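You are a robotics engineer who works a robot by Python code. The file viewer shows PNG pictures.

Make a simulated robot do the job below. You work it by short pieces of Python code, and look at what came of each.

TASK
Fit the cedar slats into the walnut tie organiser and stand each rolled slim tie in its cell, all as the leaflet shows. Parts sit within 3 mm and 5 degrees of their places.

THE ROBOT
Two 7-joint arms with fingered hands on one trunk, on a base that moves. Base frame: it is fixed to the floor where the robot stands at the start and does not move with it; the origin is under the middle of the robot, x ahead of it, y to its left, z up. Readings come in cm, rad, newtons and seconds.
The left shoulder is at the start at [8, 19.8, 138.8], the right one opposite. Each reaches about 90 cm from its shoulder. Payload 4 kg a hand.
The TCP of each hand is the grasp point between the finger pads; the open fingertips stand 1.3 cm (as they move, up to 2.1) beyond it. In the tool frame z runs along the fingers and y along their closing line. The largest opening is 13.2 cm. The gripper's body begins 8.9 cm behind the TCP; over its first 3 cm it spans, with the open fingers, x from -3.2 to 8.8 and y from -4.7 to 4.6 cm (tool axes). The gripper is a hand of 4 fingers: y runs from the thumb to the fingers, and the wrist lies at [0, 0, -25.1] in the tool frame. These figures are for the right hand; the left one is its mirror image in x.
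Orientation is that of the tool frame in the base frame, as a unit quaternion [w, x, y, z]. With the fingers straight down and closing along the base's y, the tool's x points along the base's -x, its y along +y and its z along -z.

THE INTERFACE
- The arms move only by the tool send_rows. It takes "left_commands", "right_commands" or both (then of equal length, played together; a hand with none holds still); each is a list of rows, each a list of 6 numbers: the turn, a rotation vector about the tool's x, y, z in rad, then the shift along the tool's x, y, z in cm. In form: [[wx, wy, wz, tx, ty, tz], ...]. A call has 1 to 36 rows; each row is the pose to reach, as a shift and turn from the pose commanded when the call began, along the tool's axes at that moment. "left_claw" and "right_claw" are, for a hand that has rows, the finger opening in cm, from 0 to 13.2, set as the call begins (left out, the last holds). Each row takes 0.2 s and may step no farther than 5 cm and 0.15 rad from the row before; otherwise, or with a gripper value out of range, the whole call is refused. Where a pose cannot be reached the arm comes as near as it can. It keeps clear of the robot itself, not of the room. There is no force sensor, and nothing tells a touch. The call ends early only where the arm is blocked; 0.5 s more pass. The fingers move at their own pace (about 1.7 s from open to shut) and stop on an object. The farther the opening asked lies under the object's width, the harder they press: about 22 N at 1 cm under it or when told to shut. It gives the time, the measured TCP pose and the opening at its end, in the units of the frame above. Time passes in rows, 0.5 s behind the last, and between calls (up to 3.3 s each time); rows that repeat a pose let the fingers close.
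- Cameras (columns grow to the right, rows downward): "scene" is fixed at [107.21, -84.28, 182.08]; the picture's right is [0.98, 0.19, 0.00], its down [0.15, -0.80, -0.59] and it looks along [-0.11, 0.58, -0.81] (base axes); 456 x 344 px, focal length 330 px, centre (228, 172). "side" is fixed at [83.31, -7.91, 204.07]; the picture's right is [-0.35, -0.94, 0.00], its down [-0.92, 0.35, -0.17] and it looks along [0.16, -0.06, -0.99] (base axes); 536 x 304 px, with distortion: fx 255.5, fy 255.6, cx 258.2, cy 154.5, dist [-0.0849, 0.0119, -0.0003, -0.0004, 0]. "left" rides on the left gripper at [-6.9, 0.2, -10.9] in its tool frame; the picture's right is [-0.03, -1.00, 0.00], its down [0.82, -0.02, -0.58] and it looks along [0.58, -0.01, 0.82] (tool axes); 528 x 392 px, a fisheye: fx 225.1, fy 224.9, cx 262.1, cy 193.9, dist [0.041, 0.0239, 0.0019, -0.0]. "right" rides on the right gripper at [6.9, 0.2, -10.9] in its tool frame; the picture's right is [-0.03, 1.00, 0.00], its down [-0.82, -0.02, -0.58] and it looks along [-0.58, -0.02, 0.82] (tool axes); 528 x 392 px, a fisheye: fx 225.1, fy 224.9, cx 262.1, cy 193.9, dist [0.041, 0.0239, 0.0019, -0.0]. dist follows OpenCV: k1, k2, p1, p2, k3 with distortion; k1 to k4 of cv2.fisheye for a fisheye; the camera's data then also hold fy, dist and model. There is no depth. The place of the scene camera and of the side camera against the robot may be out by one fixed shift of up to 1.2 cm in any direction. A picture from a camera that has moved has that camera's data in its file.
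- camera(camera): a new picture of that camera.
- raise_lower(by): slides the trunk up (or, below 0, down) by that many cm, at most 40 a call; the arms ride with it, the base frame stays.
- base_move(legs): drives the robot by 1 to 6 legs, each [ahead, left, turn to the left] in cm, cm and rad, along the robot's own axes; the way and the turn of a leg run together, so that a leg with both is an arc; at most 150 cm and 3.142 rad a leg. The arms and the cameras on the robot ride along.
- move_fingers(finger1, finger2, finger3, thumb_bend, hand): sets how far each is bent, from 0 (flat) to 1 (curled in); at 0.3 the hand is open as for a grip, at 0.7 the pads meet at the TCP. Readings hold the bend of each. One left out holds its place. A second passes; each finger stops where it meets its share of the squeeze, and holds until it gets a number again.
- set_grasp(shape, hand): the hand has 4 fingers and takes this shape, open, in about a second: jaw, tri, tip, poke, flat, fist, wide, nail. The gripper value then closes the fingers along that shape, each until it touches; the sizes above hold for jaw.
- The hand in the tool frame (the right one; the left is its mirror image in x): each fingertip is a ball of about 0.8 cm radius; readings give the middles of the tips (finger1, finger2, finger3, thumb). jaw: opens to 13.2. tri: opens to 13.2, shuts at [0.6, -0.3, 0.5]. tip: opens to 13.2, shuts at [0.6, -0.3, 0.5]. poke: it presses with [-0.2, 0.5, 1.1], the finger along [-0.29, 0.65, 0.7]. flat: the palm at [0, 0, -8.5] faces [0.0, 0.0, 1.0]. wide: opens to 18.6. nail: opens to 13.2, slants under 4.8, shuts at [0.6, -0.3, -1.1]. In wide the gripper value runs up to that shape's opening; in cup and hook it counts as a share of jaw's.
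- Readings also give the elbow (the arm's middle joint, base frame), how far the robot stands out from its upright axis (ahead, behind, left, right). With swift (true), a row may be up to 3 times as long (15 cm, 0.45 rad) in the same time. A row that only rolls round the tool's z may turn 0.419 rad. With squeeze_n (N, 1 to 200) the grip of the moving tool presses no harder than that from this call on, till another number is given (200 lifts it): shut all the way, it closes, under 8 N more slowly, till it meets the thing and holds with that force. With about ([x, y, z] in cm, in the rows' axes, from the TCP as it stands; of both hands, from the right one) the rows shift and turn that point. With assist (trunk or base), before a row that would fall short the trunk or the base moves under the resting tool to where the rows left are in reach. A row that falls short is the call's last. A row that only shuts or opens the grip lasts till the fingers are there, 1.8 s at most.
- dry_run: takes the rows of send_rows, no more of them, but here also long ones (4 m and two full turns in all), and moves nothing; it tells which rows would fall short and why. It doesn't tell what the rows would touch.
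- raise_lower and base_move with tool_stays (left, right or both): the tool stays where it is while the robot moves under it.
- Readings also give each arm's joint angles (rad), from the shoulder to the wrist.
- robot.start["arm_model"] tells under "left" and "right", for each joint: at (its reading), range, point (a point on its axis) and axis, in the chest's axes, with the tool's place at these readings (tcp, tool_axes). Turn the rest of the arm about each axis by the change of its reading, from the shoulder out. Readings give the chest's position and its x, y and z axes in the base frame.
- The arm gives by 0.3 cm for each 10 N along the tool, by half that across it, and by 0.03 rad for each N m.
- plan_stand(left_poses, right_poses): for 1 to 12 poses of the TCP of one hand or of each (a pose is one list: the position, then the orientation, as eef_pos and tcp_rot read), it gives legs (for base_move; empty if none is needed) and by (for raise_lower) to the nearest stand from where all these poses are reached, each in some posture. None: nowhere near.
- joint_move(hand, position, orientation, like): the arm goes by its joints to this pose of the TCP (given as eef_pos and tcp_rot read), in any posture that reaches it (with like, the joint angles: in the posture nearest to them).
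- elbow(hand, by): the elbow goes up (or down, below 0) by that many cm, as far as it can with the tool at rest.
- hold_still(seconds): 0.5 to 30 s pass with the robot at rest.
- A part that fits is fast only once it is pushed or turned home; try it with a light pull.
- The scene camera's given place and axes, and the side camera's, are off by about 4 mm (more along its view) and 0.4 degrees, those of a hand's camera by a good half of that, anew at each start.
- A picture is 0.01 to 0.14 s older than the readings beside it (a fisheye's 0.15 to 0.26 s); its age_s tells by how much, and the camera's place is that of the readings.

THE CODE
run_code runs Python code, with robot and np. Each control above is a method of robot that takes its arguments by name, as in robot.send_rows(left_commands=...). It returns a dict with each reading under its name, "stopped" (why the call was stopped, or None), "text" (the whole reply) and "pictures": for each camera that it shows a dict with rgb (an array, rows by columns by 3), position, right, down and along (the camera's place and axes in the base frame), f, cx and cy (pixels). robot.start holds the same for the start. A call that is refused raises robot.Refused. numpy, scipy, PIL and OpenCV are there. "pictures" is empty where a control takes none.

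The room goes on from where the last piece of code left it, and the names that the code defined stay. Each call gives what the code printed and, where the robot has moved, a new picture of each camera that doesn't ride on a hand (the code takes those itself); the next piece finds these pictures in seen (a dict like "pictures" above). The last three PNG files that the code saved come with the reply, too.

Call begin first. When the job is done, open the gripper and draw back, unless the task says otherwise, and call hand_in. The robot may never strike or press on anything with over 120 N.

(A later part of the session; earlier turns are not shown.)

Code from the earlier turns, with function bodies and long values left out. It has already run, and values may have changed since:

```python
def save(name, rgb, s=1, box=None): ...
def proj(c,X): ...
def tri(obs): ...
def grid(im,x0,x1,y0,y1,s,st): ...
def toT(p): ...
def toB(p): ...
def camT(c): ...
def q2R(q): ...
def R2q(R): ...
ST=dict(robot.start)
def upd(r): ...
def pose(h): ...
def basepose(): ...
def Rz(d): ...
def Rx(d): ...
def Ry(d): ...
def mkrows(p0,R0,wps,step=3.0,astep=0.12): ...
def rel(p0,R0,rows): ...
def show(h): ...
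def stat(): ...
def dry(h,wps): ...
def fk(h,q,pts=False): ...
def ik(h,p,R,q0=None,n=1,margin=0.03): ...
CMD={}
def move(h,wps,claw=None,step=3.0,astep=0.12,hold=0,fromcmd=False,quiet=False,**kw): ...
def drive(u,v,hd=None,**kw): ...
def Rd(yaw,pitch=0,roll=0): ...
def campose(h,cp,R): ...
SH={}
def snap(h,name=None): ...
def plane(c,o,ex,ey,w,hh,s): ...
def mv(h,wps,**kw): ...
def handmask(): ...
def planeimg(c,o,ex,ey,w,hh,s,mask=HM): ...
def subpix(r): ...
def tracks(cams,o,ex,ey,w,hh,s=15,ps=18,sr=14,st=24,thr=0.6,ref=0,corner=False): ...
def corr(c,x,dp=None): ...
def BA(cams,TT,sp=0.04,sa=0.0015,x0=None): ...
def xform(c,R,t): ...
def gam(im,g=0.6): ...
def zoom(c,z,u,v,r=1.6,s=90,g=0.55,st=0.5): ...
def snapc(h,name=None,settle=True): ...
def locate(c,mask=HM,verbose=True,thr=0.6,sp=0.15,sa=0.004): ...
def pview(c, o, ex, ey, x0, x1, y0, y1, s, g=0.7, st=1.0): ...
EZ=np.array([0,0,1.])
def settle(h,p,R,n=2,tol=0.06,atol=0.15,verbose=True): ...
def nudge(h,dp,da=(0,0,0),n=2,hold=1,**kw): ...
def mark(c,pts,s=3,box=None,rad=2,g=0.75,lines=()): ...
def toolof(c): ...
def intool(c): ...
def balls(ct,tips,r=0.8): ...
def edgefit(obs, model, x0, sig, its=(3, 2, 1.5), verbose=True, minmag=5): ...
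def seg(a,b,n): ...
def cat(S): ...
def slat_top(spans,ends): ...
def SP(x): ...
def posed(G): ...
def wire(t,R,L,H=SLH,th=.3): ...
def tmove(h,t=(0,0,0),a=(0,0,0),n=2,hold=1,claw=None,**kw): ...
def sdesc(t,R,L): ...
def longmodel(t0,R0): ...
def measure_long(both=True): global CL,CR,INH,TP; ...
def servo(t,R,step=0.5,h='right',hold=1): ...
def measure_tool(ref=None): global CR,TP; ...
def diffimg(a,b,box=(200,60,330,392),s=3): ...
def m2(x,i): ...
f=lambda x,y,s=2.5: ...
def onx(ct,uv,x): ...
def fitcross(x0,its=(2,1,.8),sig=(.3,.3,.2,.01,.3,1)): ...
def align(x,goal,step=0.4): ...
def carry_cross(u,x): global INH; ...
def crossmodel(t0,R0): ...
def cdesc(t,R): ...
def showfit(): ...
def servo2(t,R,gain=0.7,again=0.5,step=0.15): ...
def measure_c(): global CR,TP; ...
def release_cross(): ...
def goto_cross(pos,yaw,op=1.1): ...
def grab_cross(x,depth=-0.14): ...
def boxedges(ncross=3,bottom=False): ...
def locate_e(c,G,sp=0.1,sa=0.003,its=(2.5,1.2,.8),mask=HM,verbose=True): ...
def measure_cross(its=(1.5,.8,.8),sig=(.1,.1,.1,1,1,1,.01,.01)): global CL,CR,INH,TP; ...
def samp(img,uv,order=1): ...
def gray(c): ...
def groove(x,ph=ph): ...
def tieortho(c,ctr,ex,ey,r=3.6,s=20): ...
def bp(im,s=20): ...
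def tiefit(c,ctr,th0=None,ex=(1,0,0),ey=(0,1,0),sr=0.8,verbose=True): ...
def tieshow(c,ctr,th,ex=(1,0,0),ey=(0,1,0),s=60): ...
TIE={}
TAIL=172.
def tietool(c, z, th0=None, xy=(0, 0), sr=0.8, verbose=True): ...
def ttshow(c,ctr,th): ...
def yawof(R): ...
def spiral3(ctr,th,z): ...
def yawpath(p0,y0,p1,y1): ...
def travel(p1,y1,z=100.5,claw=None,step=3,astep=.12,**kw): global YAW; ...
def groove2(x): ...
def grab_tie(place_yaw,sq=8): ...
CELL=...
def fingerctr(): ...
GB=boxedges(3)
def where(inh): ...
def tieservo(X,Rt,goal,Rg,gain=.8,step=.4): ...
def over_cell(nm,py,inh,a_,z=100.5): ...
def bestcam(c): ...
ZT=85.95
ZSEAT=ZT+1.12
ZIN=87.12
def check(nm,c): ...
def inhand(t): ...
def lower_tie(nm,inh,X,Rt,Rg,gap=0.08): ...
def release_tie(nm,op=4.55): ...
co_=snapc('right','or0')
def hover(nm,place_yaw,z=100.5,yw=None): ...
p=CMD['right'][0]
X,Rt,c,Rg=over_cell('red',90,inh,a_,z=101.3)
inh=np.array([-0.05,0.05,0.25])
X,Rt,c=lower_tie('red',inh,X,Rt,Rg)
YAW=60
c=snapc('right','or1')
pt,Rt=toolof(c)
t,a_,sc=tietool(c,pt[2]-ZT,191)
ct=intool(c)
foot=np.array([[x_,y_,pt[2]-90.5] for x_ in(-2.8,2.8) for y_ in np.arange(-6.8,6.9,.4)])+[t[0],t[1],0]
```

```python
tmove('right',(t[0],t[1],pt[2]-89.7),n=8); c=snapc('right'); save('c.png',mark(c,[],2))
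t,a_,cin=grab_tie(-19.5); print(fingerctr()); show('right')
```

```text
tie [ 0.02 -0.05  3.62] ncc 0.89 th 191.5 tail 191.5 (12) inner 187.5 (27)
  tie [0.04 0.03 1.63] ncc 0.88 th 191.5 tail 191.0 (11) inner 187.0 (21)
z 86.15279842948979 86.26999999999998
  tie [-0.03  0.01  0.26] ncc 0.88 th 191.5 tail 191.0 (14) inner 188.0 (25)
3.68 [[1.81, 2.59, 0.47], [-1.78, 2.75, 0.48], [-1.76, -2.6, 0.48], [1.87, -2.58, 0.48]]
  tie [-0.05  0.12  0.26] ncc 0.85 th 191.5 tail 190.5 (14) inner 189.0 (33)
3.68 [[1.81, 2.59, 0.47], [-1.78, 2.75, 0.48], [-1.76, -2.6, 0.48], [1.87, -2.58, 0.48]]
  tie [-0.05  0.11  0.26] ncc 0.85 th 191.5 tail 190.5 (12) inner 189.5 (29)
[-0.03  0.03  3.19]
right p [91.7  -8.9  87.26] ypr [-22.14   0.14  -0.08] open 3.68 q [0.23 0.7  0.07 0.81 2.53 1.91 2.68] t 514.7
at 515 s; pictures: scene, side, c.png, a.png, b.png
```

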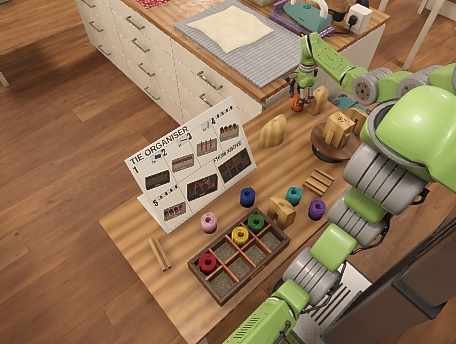

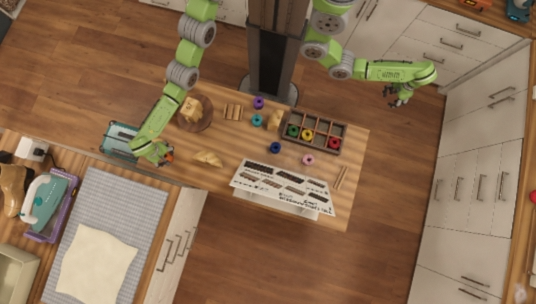

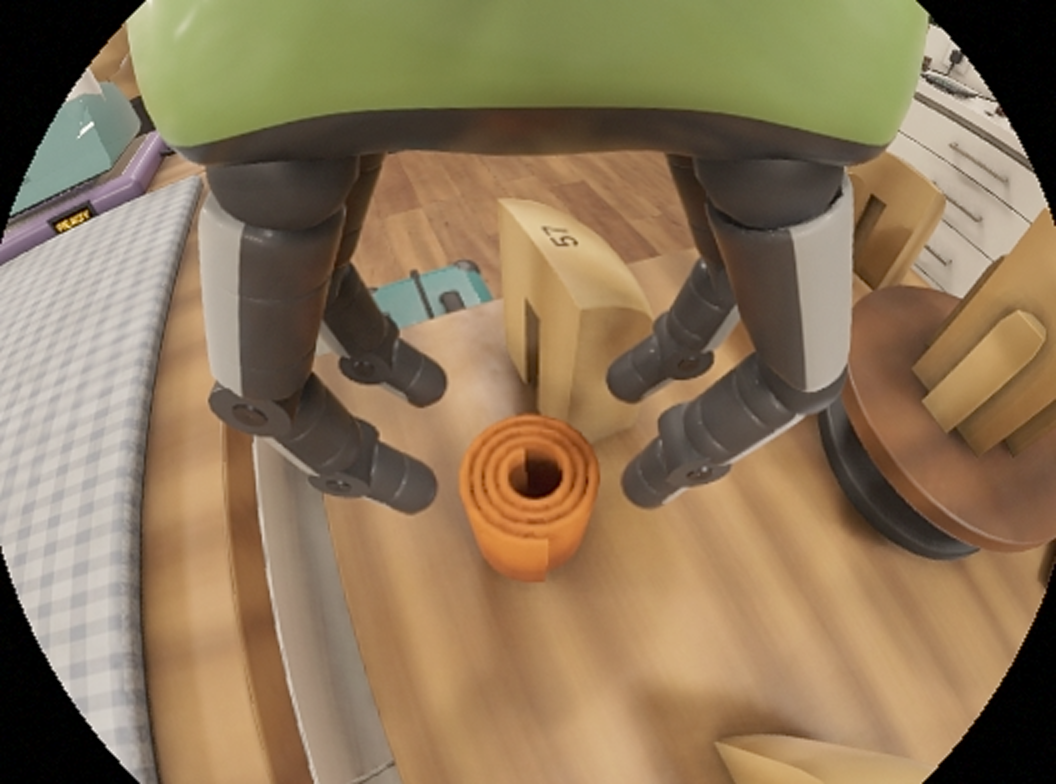

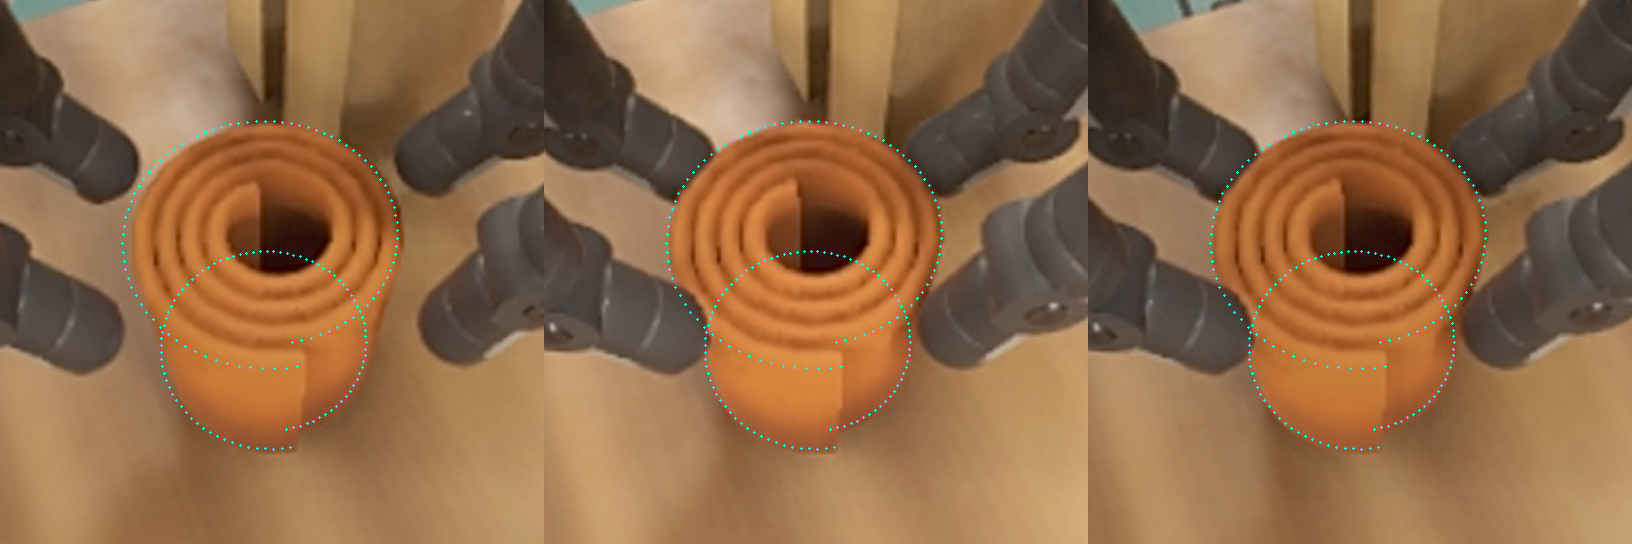

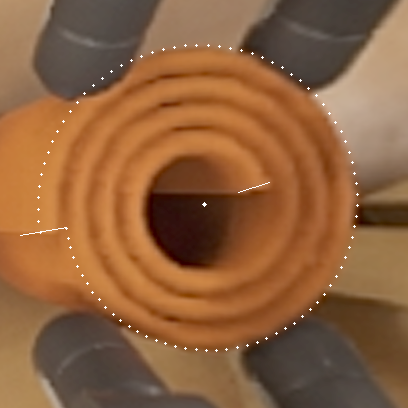

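```python
tmove('right',(0.8,0,-1),n=3); p=CMD['right'][0]
mv('right',[(np.r_[p[:2],101.5],Rd(YAW)),(np.array([75,-11,101.5]),Rd(0)),(np.array([70,-22,101.5]),Rd(10))],fromcmd=True,step=2,astep=.09); YAW=10
drive(45,-86,90); show('right'); drive(16,-86,90); show('right'); c=snapc('right'); tietool(c,t[2],190.5); CMD['right']=(.5*(toolof(c)[0]+pose('right')[0]),pose('right')[1]); YAW=yawof(pose('right')[1])
inh=np.array([t[0]+.02,t[1],t[2]])
X,Rt,c,Rg=over_cell('orange',-19,inh,a_,z=101.3); t2=tietool(c,inh[2],190.5); show('right')
save('a.png',mark(c,GB[0],2.5,rad=1))
```

```text
right at [ 69.8  -22.04 101.62] err [-0.2  -0.04  0.12] aerr [-0.13  0.3  -0.2 ] open 3.68
base [ 44.89 -86.13] 89.91 t 523.0
right p [ 55.16 -36.93 101.52] ypr [ 9.8  -0.08  0.35] open 3.71 q [-0.22 -0.14  1.11  1.1   1.83  2.88  1.88] t 523.0
base [ 15.91 -85.42] 90.02 t 525.9
right p [ 26.1  -36.61 101.59] ypr [10.12  0.    0.  ] open 3.75 q [-0.22 -0.15  1.11  1.1   1.83  2.88  1.88] t 525.9
  tie [-0.09  0.1   0.26] ncc 0.83 th 190.5 tail 190.5 (18) inner 188.5 (31)
right at [ 24.03 -38.72  92.17] err [ 0.22  0.14 -0.03] aerr [-0.03  0.16  0.28] open 3.69
raw [ 23.93 -38.64  91.93]   felt [ 24.02 -38.74  92.07]   edge [ 24.07 -38.8   91.9 ]   tcp [ 24.1  -38.55  91.95]
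raw [ 23.7  -38.81  91.96]   felt [ 23.86 -38.81  92.06]   edge [ 23.88 -38.85  91.9 ]   tcp [ 23.88 -38.63  92.03]
goal [ 23.88 -38.76] now [ 23.85 -38.8   92.03] yaw -18.743348683934222
  tie [-0.03  0.11  0.26] ncc 0.86 th 190.5 tail 191.0 (20) inner 186.0 (23)
right p [ 23.82 -38.73  92.29] ypr [-18.69   0.03  -0.11] open 3.7 q [-0.29 -0.05  0.59  1.41  2.11  2.56  2.73] t 531.5
at 531 s; pictures: scene, side, a.png
```

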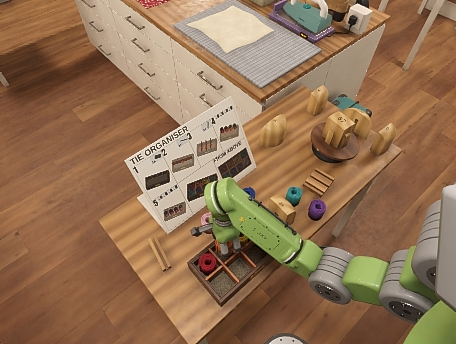

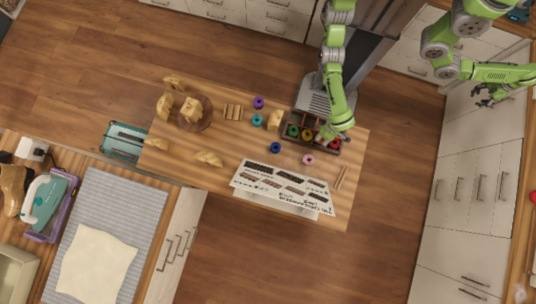

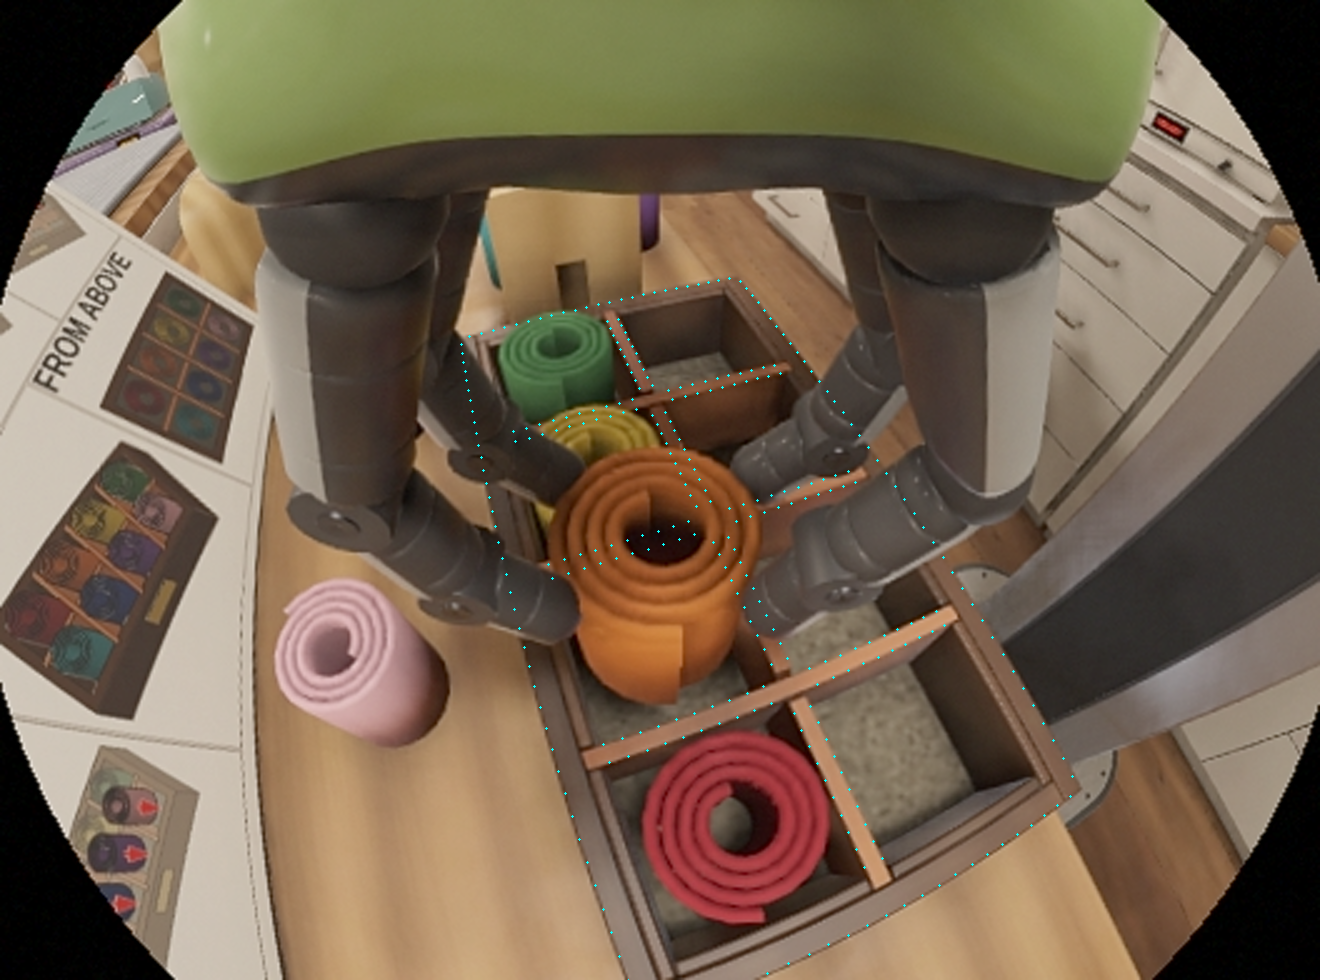

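```python
X,Rt,c=lower_tie('orange',inh,X,Rt,Rg); tietool(c,inh[2],190.5)
assert np.abs(X[:2]-CELL['orange']).max()<0.15 and abs(X[2]-ZSEAT)<0.2
c=release_tie('orange'); save('a.png',np.hstack([check(n,c) for n in('orange','yellow')])); save('b.png',mark(c,[],2))
```

```text
raw [ 23.88 -38.81  89.4 ]   felt [ 23.8  -38.82  89.44]   edge [ 23.85 -38.86  89.33]   tcp [ 23.89 -38.63  89.38]
raw [ 23.81 -38.62  87.68]   felt [ 23.84 -38.7   87.75]   edge [ 23.88 -38.77  87.61]   tcp [ 23.92 -38.67  87.63]
raw [ 23.84 -38.72  87.39]   felt [ 23.86 -38.78  87.4 ]   edge [ 23.9  -38.85  87.26]   tcp [ 23.9 -38.7  87.3]
raw [ 23.75 -38.78  87.04]   felt [ 23.84 -38.81  87.13]   edge [ 23.89 -38.84  87.04]   tcp [ 23.92 -38.59  87.06]
left to go [ 0.02  0.04 -0.03] yaw -18.540077123664297 [[1.81, 2.43, 0.51], [-1.84, 2.57, 0.47], [-1.76, -2.6, 0.48], [1.86, -2.58, 0.49]]
  tie [-0.05  0.1   0.26] ncc 0.90 th 190.5 tail 191.0 (28) inner 186.0 (21)
open 4.57
orange felt off (mm) [-0.  -0.7] tail 172.5 ncc 0.92
orange edge off (mm) [-0.2 -1.2] tail 172.5 ncc 0.89
yellow felt off (mm) [-0.5  1. ] tail 172.0 ncc 0.84
yellow edge off (mm) [-1.1  0.7] tail 172.0 ncc 0.82
at 545 s; pictures: scene, side, a.png, b.png
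```

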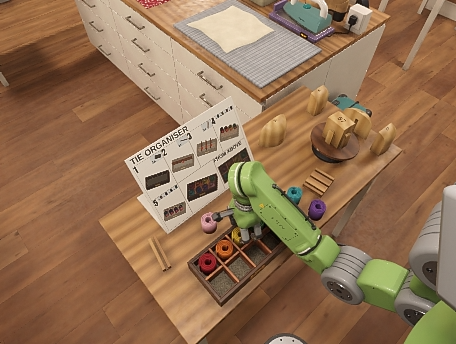

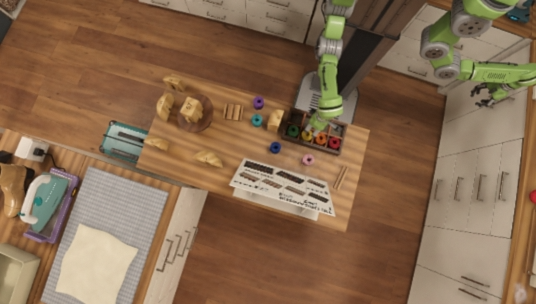

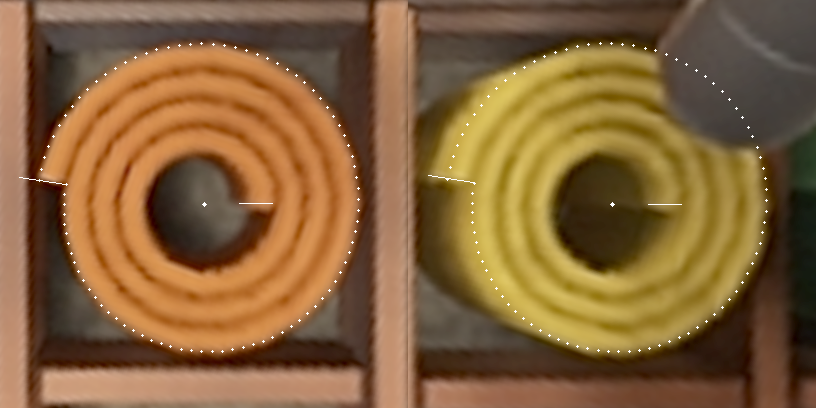

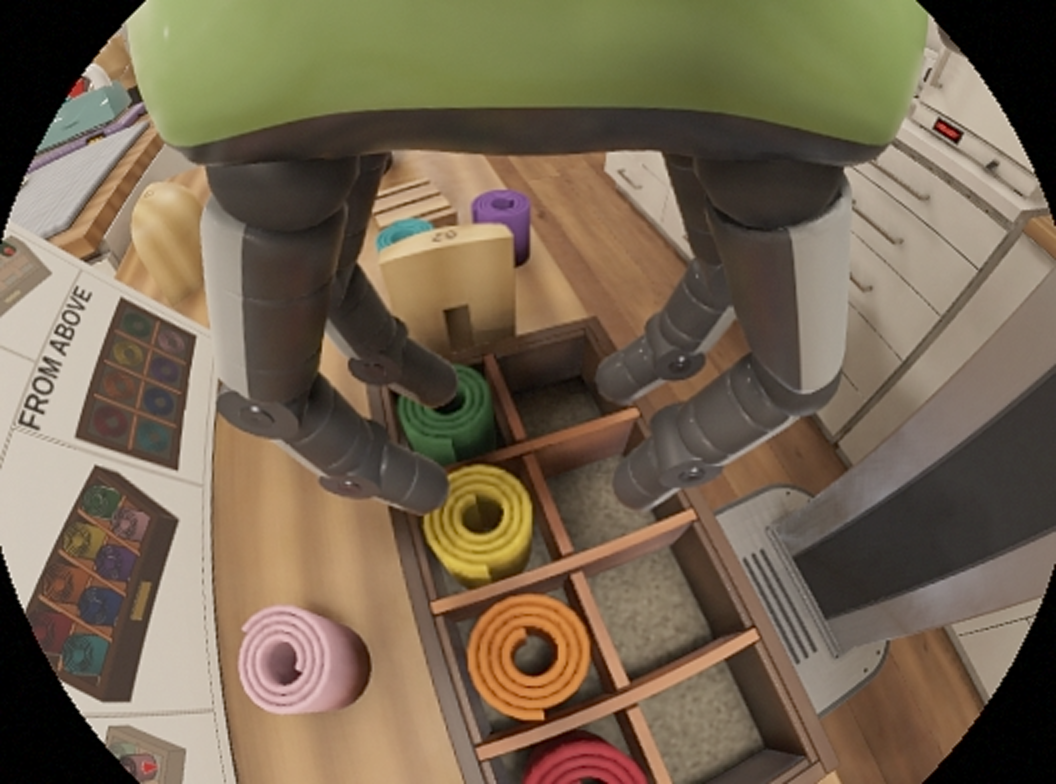

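```python
YAW=yawof(CMD['right'][1]); print(YAW)
dry('right',[(np.array([38,-33,99]),Rd(-30)),(np.array([43.2,-28.8,99]),Rd(-45)),(np.array([43.2,-28.8,86]),Rd(-45))])
c,t,a_=hover('blue',90,z=99); show('right'); save('a.png',mark(c,[],2.5))
```

```text
-18.518453409192514
right hand would fall short: row 3 (row 3: joint 7 at its end (1 is at the shoulder); short by 0.9 cm and 0.0 rad; another posture of the arm reaches the last pose; with assist the robot looks for a place from which the rows are in reach)
right fingertips at the last pose, as now bent (base frame): [[101.1, -21.4, 85.4], [104.7, -20.9, 85.4], [105.4, -26.9, 85.4], [101.8, -27.5, 85.4]]
pick yaw -45.0
right at [ 43.33 -28.73  98.97] err [ 0.15  0.03 -0.03] aerr [ 0.08 -0.09  0.15] open 5.22
right at [ 43.39 -28.73  89.6 ] err [0.2  0.03 0.1 ] aerr [ 0.08 -0.09  0.27] open 5.22
  tie [0.18 0.17 3.56] ncc 0.75 th 82.0 tail 87.0 (14) inner 80.5 (20)
open 5.22 world [ 43.29 -28.52  85.95] 42.1880041570611
right p [ 43.39 -28.71  89.55] ypr [-44.73  -0.01   0.11] open 5.22 q [0.16 0.39 0.2  1.2  2.33 2.26 2.96] t 550.2
at 550 s; pictures: scene, side, a.png
```

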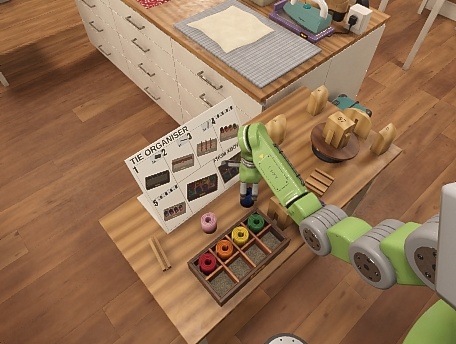

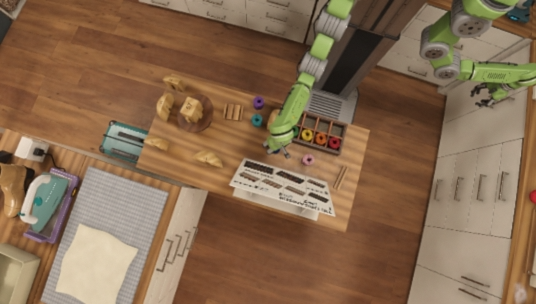

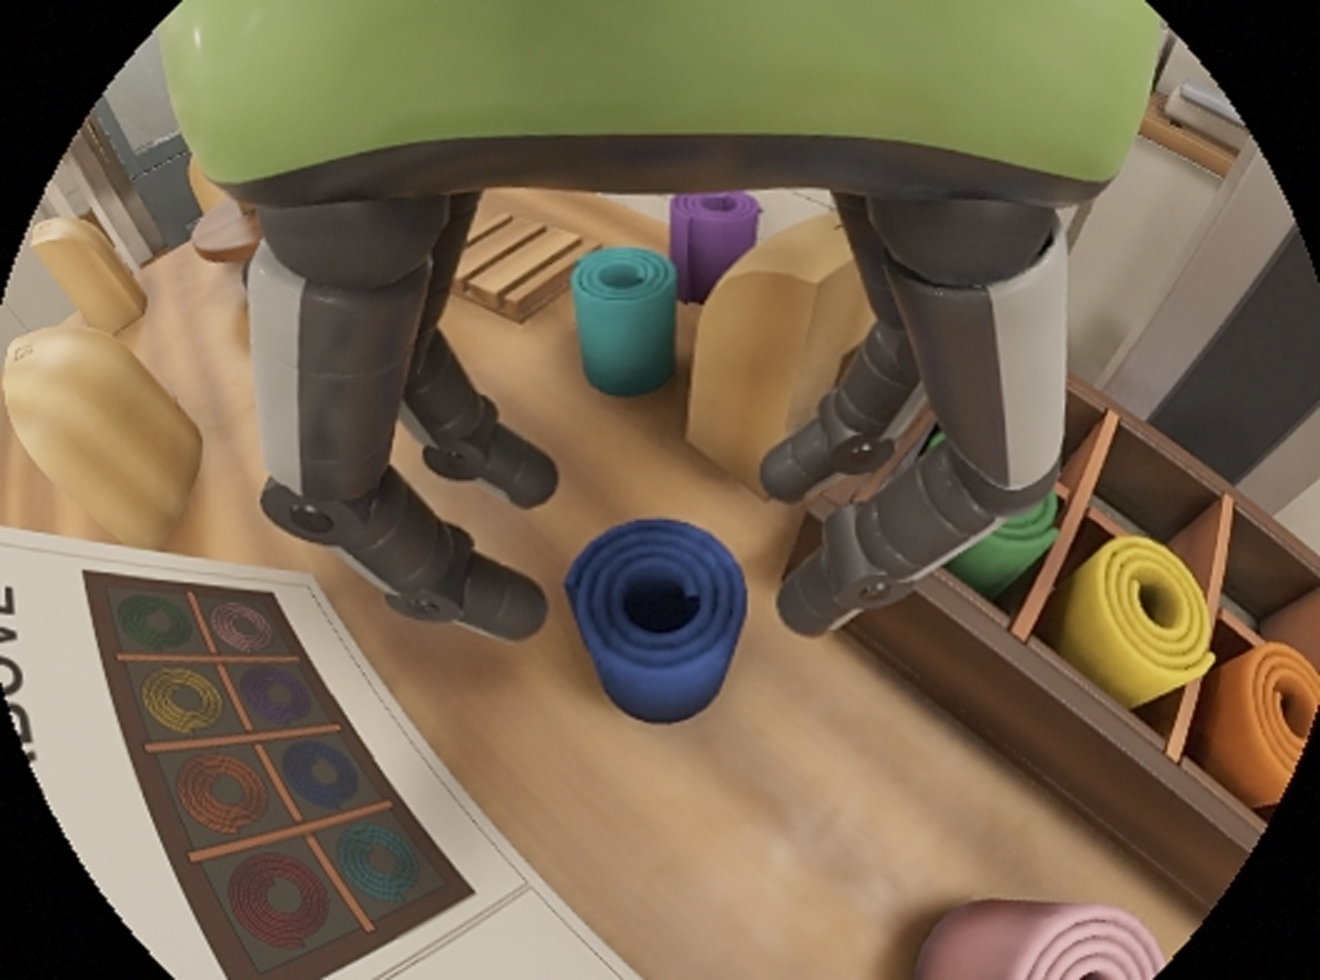

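```python
tmove('right',(0,0,0),(0,0,-7),n=2); YAW+=7
t,a_,cin=grab_tie(97); print(fingerctr()); show('right')
```

```text
tie [0.14 0.22 3.58] ncc 0.74 th 75.0 tail 79.5 (18) inner 74.0 (19)
  tie [ 0.   -0.04  1.81] ncc 0.72 th 69.0 tail 81.5 (17) inner 73.5 (16)
z 86.16263366095365 85.99999999999999
  tie [0.07 0.03 0.13] ncc 0.73 th 75.0 tail 80.5 (20) inner 73.5 (17)
3.91 [[1.79, 2.62, 0.53], [-1.8, 2.67, 0.55], [-1.83, -2.7, 0.53], [1.89, -2.67, 0.44]]
  tie [0.05 0.02 0.13] ncc 0.76 th 75.0 tail 80.0 (20) inner 72.0 (17)
3.91 [[1.79, 2.62, 0.53], [-1.8, 2.67, 0.55], [-1.73, -2.65, 0.52], [1.89, -2.67, 0.44]]
  tie [0.05 0.02 0.13] ncc 0.77 th 75.0 tail 79.5 (22) inner 72.5 (16)
[ 0.03 -0.01  3.21]
right p [ 43.31 -28.45  87.07] ypr [-38.16  -0.11  -0.01] open 3.91 q [0.16 0.42 0.16 1.16 2.4  2.14 2.91] t 560.0
at 560 s; pictures: scene, side, a.png, b.png
```

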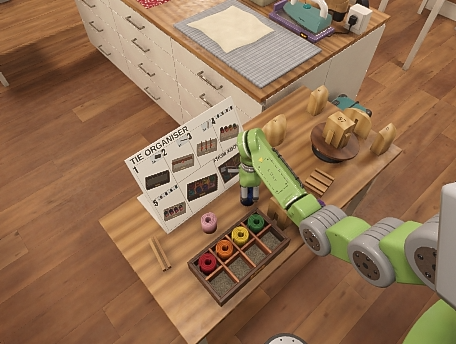

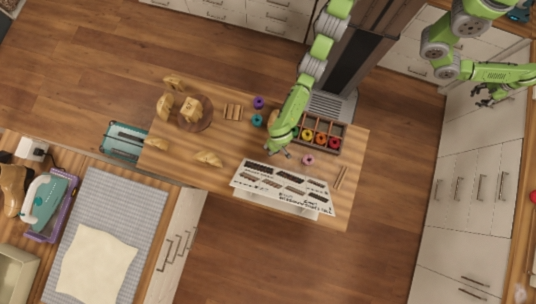

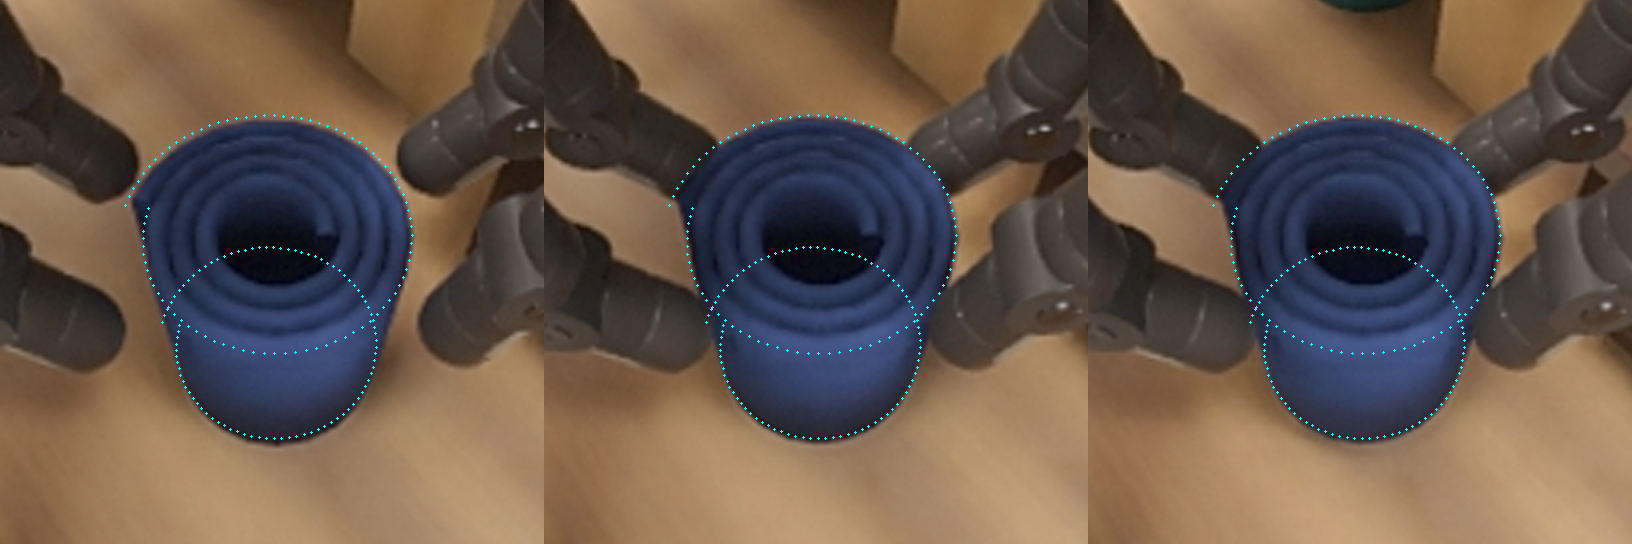

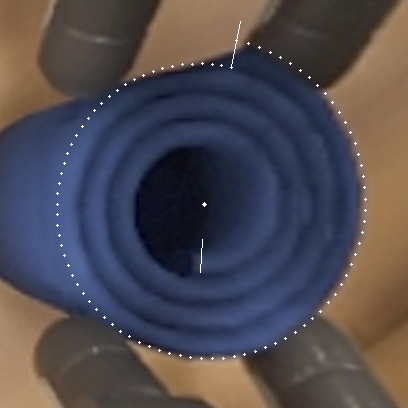

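```python
inh=np.array([0.05,0.02,0.17])
X,Rt,c,Rg=over_cell('blue',97,inh,75.5,z=100); t2=tietool(c,inh[2],75); print(fingerctr())
inh[:2]=.6*t2[0][:2]+.4*inh[:2]+[0.02,0]; X,Rt,c=where(inh)
X,Rt,c=lower_tie('blue',inh,X,Rt,Rg); tietool(c,inh[2],75)
save('a.png',mark(c,[],4,(130,100,400,330)))
```

```text
right at [ 23.93 -45.46  92.22] err [0.04 0.01 0.02] aerr [-0.24  0.28 -0.12] open 3.97
raw [ 23.76 -45.55  92.11]   felt [ 23.87 -45.54  92.09]   edge [ 23.96 -45.58  92.05]   tcp [ 23.91 -45.53  92.09]
raw [ 23.84 -45.49  92.05]   felt [ 23.89 -45.45  91.99]   edge [ 23.98 -45.5   91.94]   tcp [ 23.98 -45.33  91.95]
goal [ 23.88 -45.52] now [ 23.91 -45.46  91.99] yaw 96.48140591573714
  tie [-0.05  0.02  0.17] ncc 0.80 th 69 tail 75.5 (14) inner 69.0 (21)
[ 0.04 -0.02  3.22]
raw [ 23.84 -45.45  92.05]   felt [ 23.9  -45.42  92.01]   edge [ 23.97 -45.47  91.94]   tcp [ 23.98 -45.29  91.95]
raw [ 23.89 -45.49  89.56]   felt [ 23.86 -45.5   89.54]   edge [ 23.9  -45.52  89.44]   tcp [ 23.97 -45.39  89.51]
locate failed 5
raw [ 23.79 -45.53  87.59]   edge [ 23.87 -45.53  87.58]   tcp [ 23.89 -45.46  87.65]
locate failed 3
raw [ 23.9  -45.65  87.24]   edge [ 23.93 -45.58  87.21]   tcp [ 23.93 -45.54  87.23]
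locate failed 3
raw [ 23.84 -45.59  87.32]   edge [ 23.85 -45.65  87.2 ]   tcp [ 23.97 -45.49  87.16]
left to go [ 0.01  0.08 -0.17] yaw 96.43543784506647 [[1.79, 2.62, 0.53], [-1.8, 2.67, 0.55], [-1.73, -2.65, 0.52], [1.86, -2.73, 0.4]]
  tie [-0.04  0.03  0.17] ncc 0.86 th 69 tail 75.0 (13) inner 69.5 (21)
at 577 s; pictures: scene, side, a.png
```

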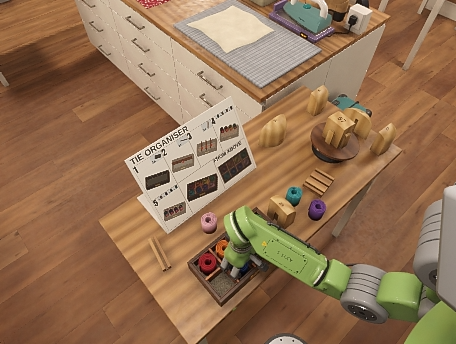

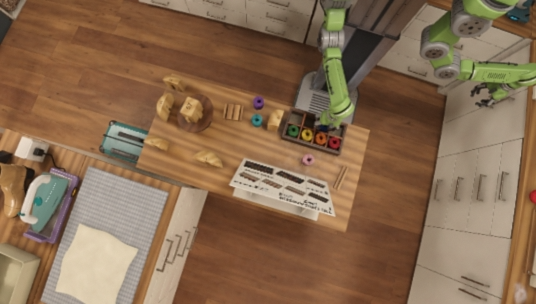

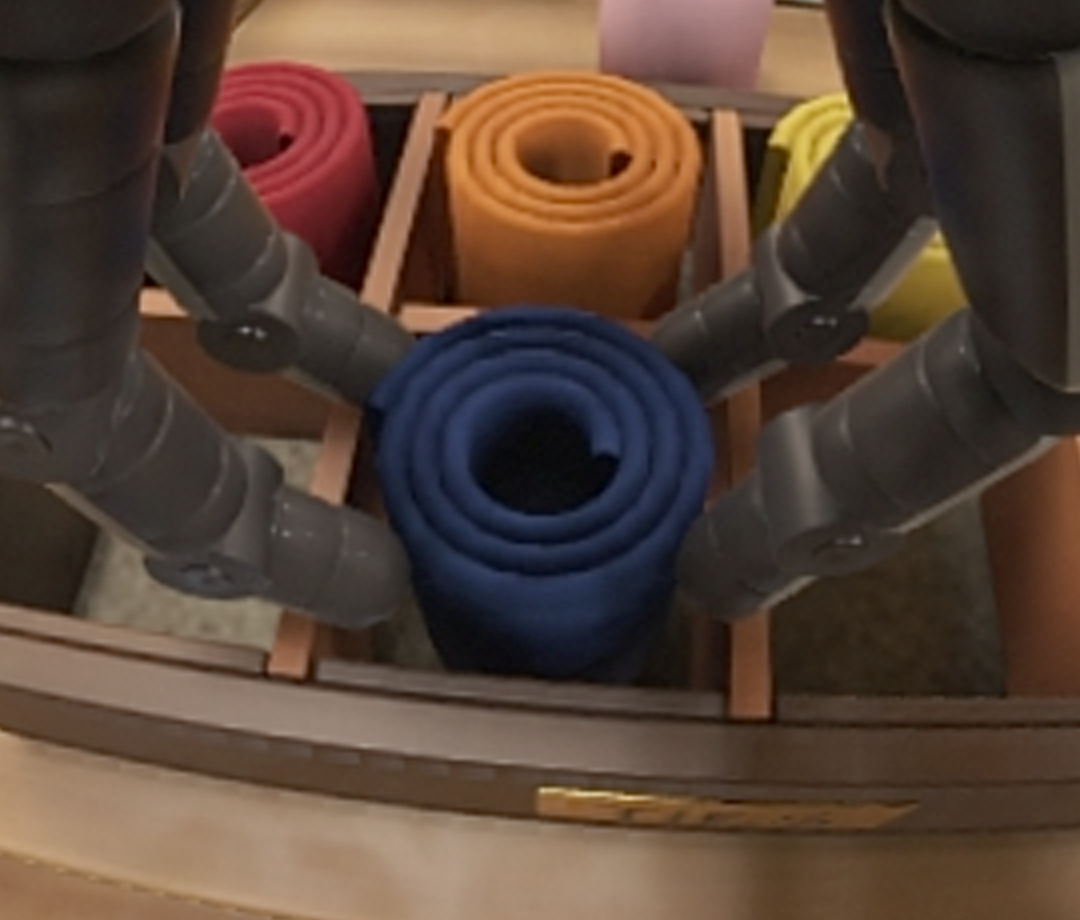

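```python
c=release_tie('blue'); i0=check('blue',c); save('a.png',i0)
YAW=yawof(CMD['right'][1])
travel(np.array([36,-45,100]),40,z=100)
drive(30,-87,90); CMD['right']=pose('right'); YAW=yawof(pose('right')[1])
c,t,a_=hover('purple',90,z=100); show('right'); save('b.png',mark(c,[],2.5))
```

```text
open 4.33
blue felt off (mm) [-0.2 -1.3] tail 168.5 ncc 0.92
blue edge off (mm) [-0.  -1.2] tail 168.5 ncc 0.90
right at [ 36.09 -45.04  99.97] err [ 0.09 -0.04 -0.03] aerr [ 0.24  0.09 -0.19] open 4.66
base [ 29.84 -87.17] 90.25 t 587.2
pick yaw 14.5
right at [ 57.45 -48.31  99.99] err [-0.13 -0.13 -0.01] aerr [ 0.    0.36 -0.21] open 5.23
right at [ 57.38 -48.43  89.46] err [-0.21 -0.24 -0.04] aerr [ 0.15  0.07 -0.06] open 5.23
  tie [-0.3   0.43  3.58] ncc 0.87 th 82.0 tail 82.5 (17) inner 80.5 (24)
open 5.23 world [ 57.38 -48.02  85.95] 96.9985003054429
right p [ 57.38 -48.44  89.46] ypr [14.54  0.03  0.16] open 5.23 q [ 0.25 -0.36  0.63  1.66  2.17  2.49  1.67] t 591.0
at 591 s; pictures: scene, side, a.png, b.png
```

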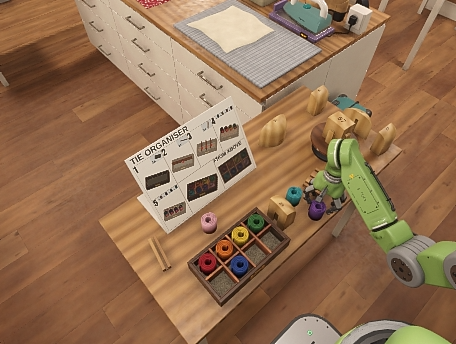

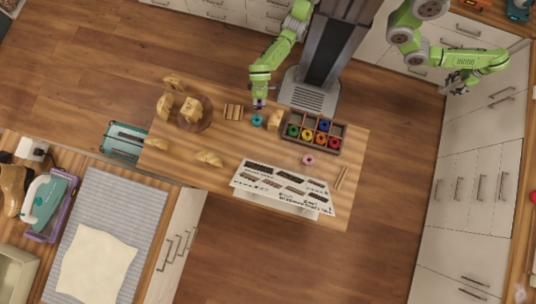

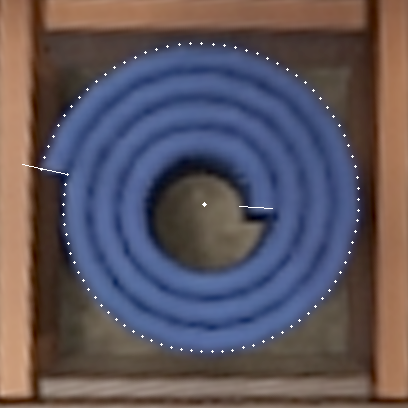

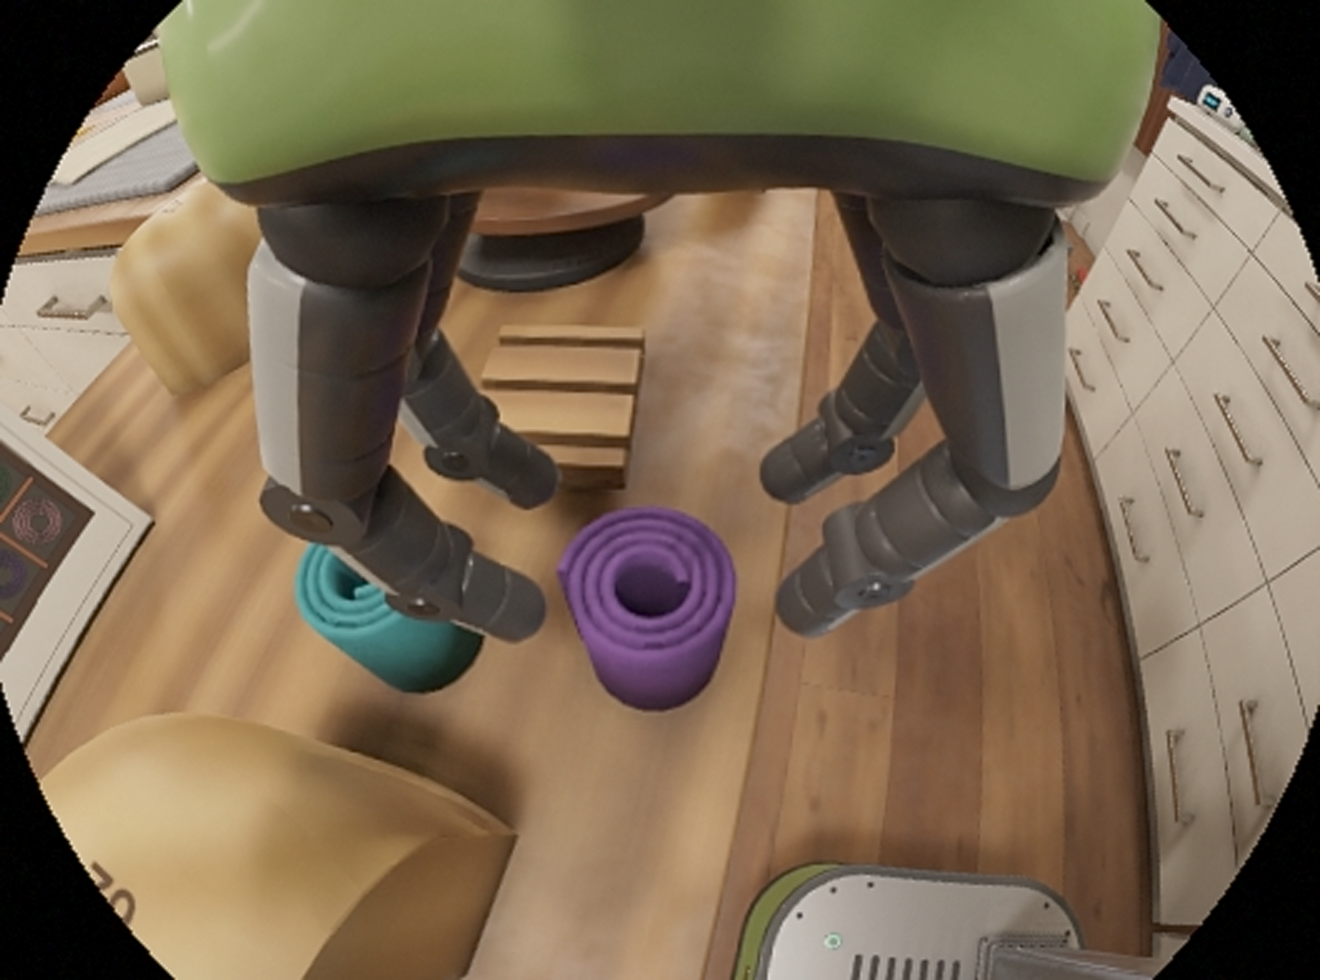

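```python
def trim(nm,off,dth,yw):
    p=np.r_[CELL[nm]+np.array(off),0]
    travel(p+EZ*90.5,yw,z=100,claw=4.9)
    X,Rt,c=where(np.zeros(3)); t,_,_=tietool(c,X[2]-ZIN,TAIL-yw)
    tieservo(X,Rt,p+EZ*88.6,Rd(yw)); X,Rt,c=where(np.zeros(3)); tieservo(X,Rt,p+EZ*(ZIN+0.22),Rd(yw),gain=.7); X,Rt,c=where(np.zeros(3))
    zt=X[2]-ZIN; t0,_,_=tietool(c,zt,TAIL-yw)
    tmove('right',n=1,hold=5,claw=0,squeeze_n=8); c=snapc('right'); t1,_,_=tietool(c,zt,TAIL-yw); print(ST['right_opening'],fingerctr())
    # the roll's true place before the grip is known from above; carry over its shift in the hand
    inh=Rt.T@(np.r_[p[:2],ZIN]-X)+(t1-t0); inh[2]=zt+(ZIN-ZSEAT); print('inh',inh)
    Rg=Rz(dth)@Rt
    tmove('right',(0,0,-0.5),n=2); tmove('right',(0,0,0),(0,0,-dth),n=2); X,Rt,c=where(inh)
    for dz in(0.4,0.22): tieservo(X,Rt,np.r_[CELL[nm],ZSEAT+dz],Rg,gain=.7); X,Rt,c=where(inh)
    if np.abs(X[:2]-CELL[nm]).max()>0.06: tieservo(X,Rt,np.r_[CELL[nm],X[2]],Rg,gain=.6); X,Rt,c=where(inh)
    tieservo(X,Rt,np.r_[CELL[nm],ZSEAT+0.1],Rg,gain=.5); X,Rt,c=where(inh); print('left to go',np.r_[CELL[nm],ZSEAT]-X,yawof(Rt))
    c=release_tie(nm); return check(nm,c)
i0=trim('blue',(-0.01,-0.125),3.5,89); YAW=yawof(CMD['right'][1]); save('a.png',i0)
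```

```text
right at [ 23.76 -45.69  90.48] err [-0.1  -0.04 -0.02] aerr [ 0.11  0.04 -0.09] open 4.98
locate failed 4
raw [ 23.69 -45.87  90.53]   edge [ 23.71 -45.89  90.45]   tcp [ 23.77 -45.7   90.51]
  tie [-0.23 -0.2   3.39] ncc 0.83 th 77.0 tail 80.0 (21) inner 73.5 (20)
locate failed 1
raw [ 23.91 -45.62  88.69]   edge [ 23.88 -45.64  88.57]   tcp [ 23.81 -45.5   88.66]
locate failed 0
raw [ 23.77 -45.67  87.32]   edge [ 23.81 -45.67  87.33]   tcp [ 23.88 -45.52  87.37]
  tie [-0.01 -0.06  0.22] ncc 0.84 th 83.0 tail 80.0 (13) inner 74.0 (20)
  tie [-0.03  0.06  0.22] ncc 0.81 th 83.0 tail 78.5 (8) inner 73.0 (19)
3.92 [ 0.05 -0.01  3.23]
inh [-0.01  0.08  0.27]
locate failed 0
raw [ 23.59 -45.66  87.61]   edge [ 23.65 -45.67  87.58]   tcp [ 23.77 -45.68  87.55]
locate failed 2
raw [ 23.74 -45.74  87.44]   edge [ 23.83 -45.61  87.35]   tcp [ 23.91 -45.56  87.37]
locate failed 3
raw [ 23.73 -45.35  87.35]   edge [ 23.86 -45.5   87.31]   tcp [ 23.84 -45.38  87.4 ]
locate failed 1
raw [ 23.82 -45.49  87.34]   edge [ 23.9  -45.54  87.22]   tcp [ 23.9  -45.42  87.33]
locate failed 0
raw [ 23.88 -45.65  87.18]   edge [ 23.93 -45.59  87.09]   tcp [ 23.91 -45.5   87.09]
left to go [-0.04  0.06 -0.06] 92.02469090840809
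open 4.48
blue felt off (mm) [ 0.5 -0.4] tail 169.5 ncc 0.94
blue edge off (mm) [ 0.8 -0.4] tail 169.5 ncc 0.90
at 615 s; pictures: scene, side, a.png
```

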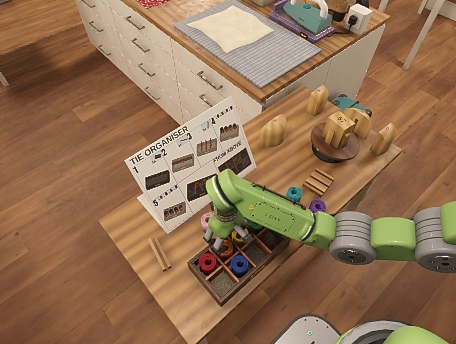

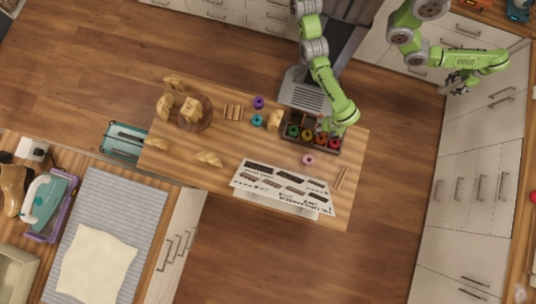

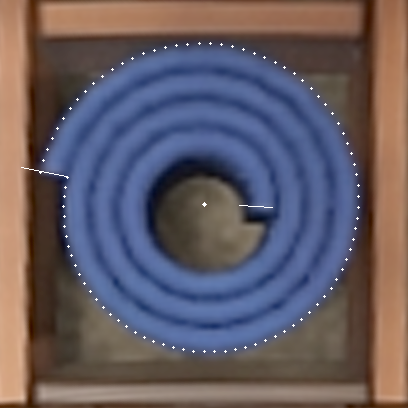

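```python
TIE['purple']=(np.array([57.5,-48.1,ZT]),96.0)
c,t,a_=hover('purple',90,z=100)
t,a_,cin=grab_tie(90); print(fingerctr())
```

```text
pick yaw 14.0
right at [ 57.18 -48.21 100.2 ] err [-0.32 -0.11  0.2 ] aerr [ 0.18  0.18 -0.13] open 5.18
right at [ 57.36 -48.28  89.6 ] err [-0.14 -0.18  0.1 ] aerr [0.04 0.11 0.03] open 5.18
  tie [-0.47  0.3   3.78] ncc 0.87 th 76.0 tail 83.0 (13) inner 80.0 (27)
open 5.18 world [ 57.69 -47.99  85.95] 97.1109381813558
  tie [-0.45  0.29  3.74] ncc 0.88 th 82.0 tail 83.0 (13) inner 80.0 (27)
  tie [ 0.05 -0.11  1.67] ncc 0.86 th 82.0 tail 83.0 (14) inner 79.0 (27)
z 86.12273242075179 85.96999999999998
z 86.10660767403515 86.17999999999999
  tie [-0.01  0.01  0.2 ] ncc 0.84 th 82.0 tail 88.5 (13) inner 79.0 (23)
3.83 [[1.76, 2.63, 0.55], [-1.78, 2.67, 0.61], [-1.81, -2.74, 0.57], [1.84, -2.61, 0.49]]
  tie [-0.02  0.09  0.2 ] ncc 0.85 th 82.0 tail 89.5 (12) inner 79.5 (22)
3.81 [[1.76, 2.63, 0.55], [-1.78, 2.67, 0.61], [-1.81, -2.74, 0.57], [1.84, -2.61, 0.49]]
  tie [-0.01  0.1   0.2 ] ncc 0.86 th 82.0 tail 89.5 (15) inner 78.5 (25)
[-0.06 -0.03  3.21]
at 630 s; pictures: scene, side, a.png, b.png
```

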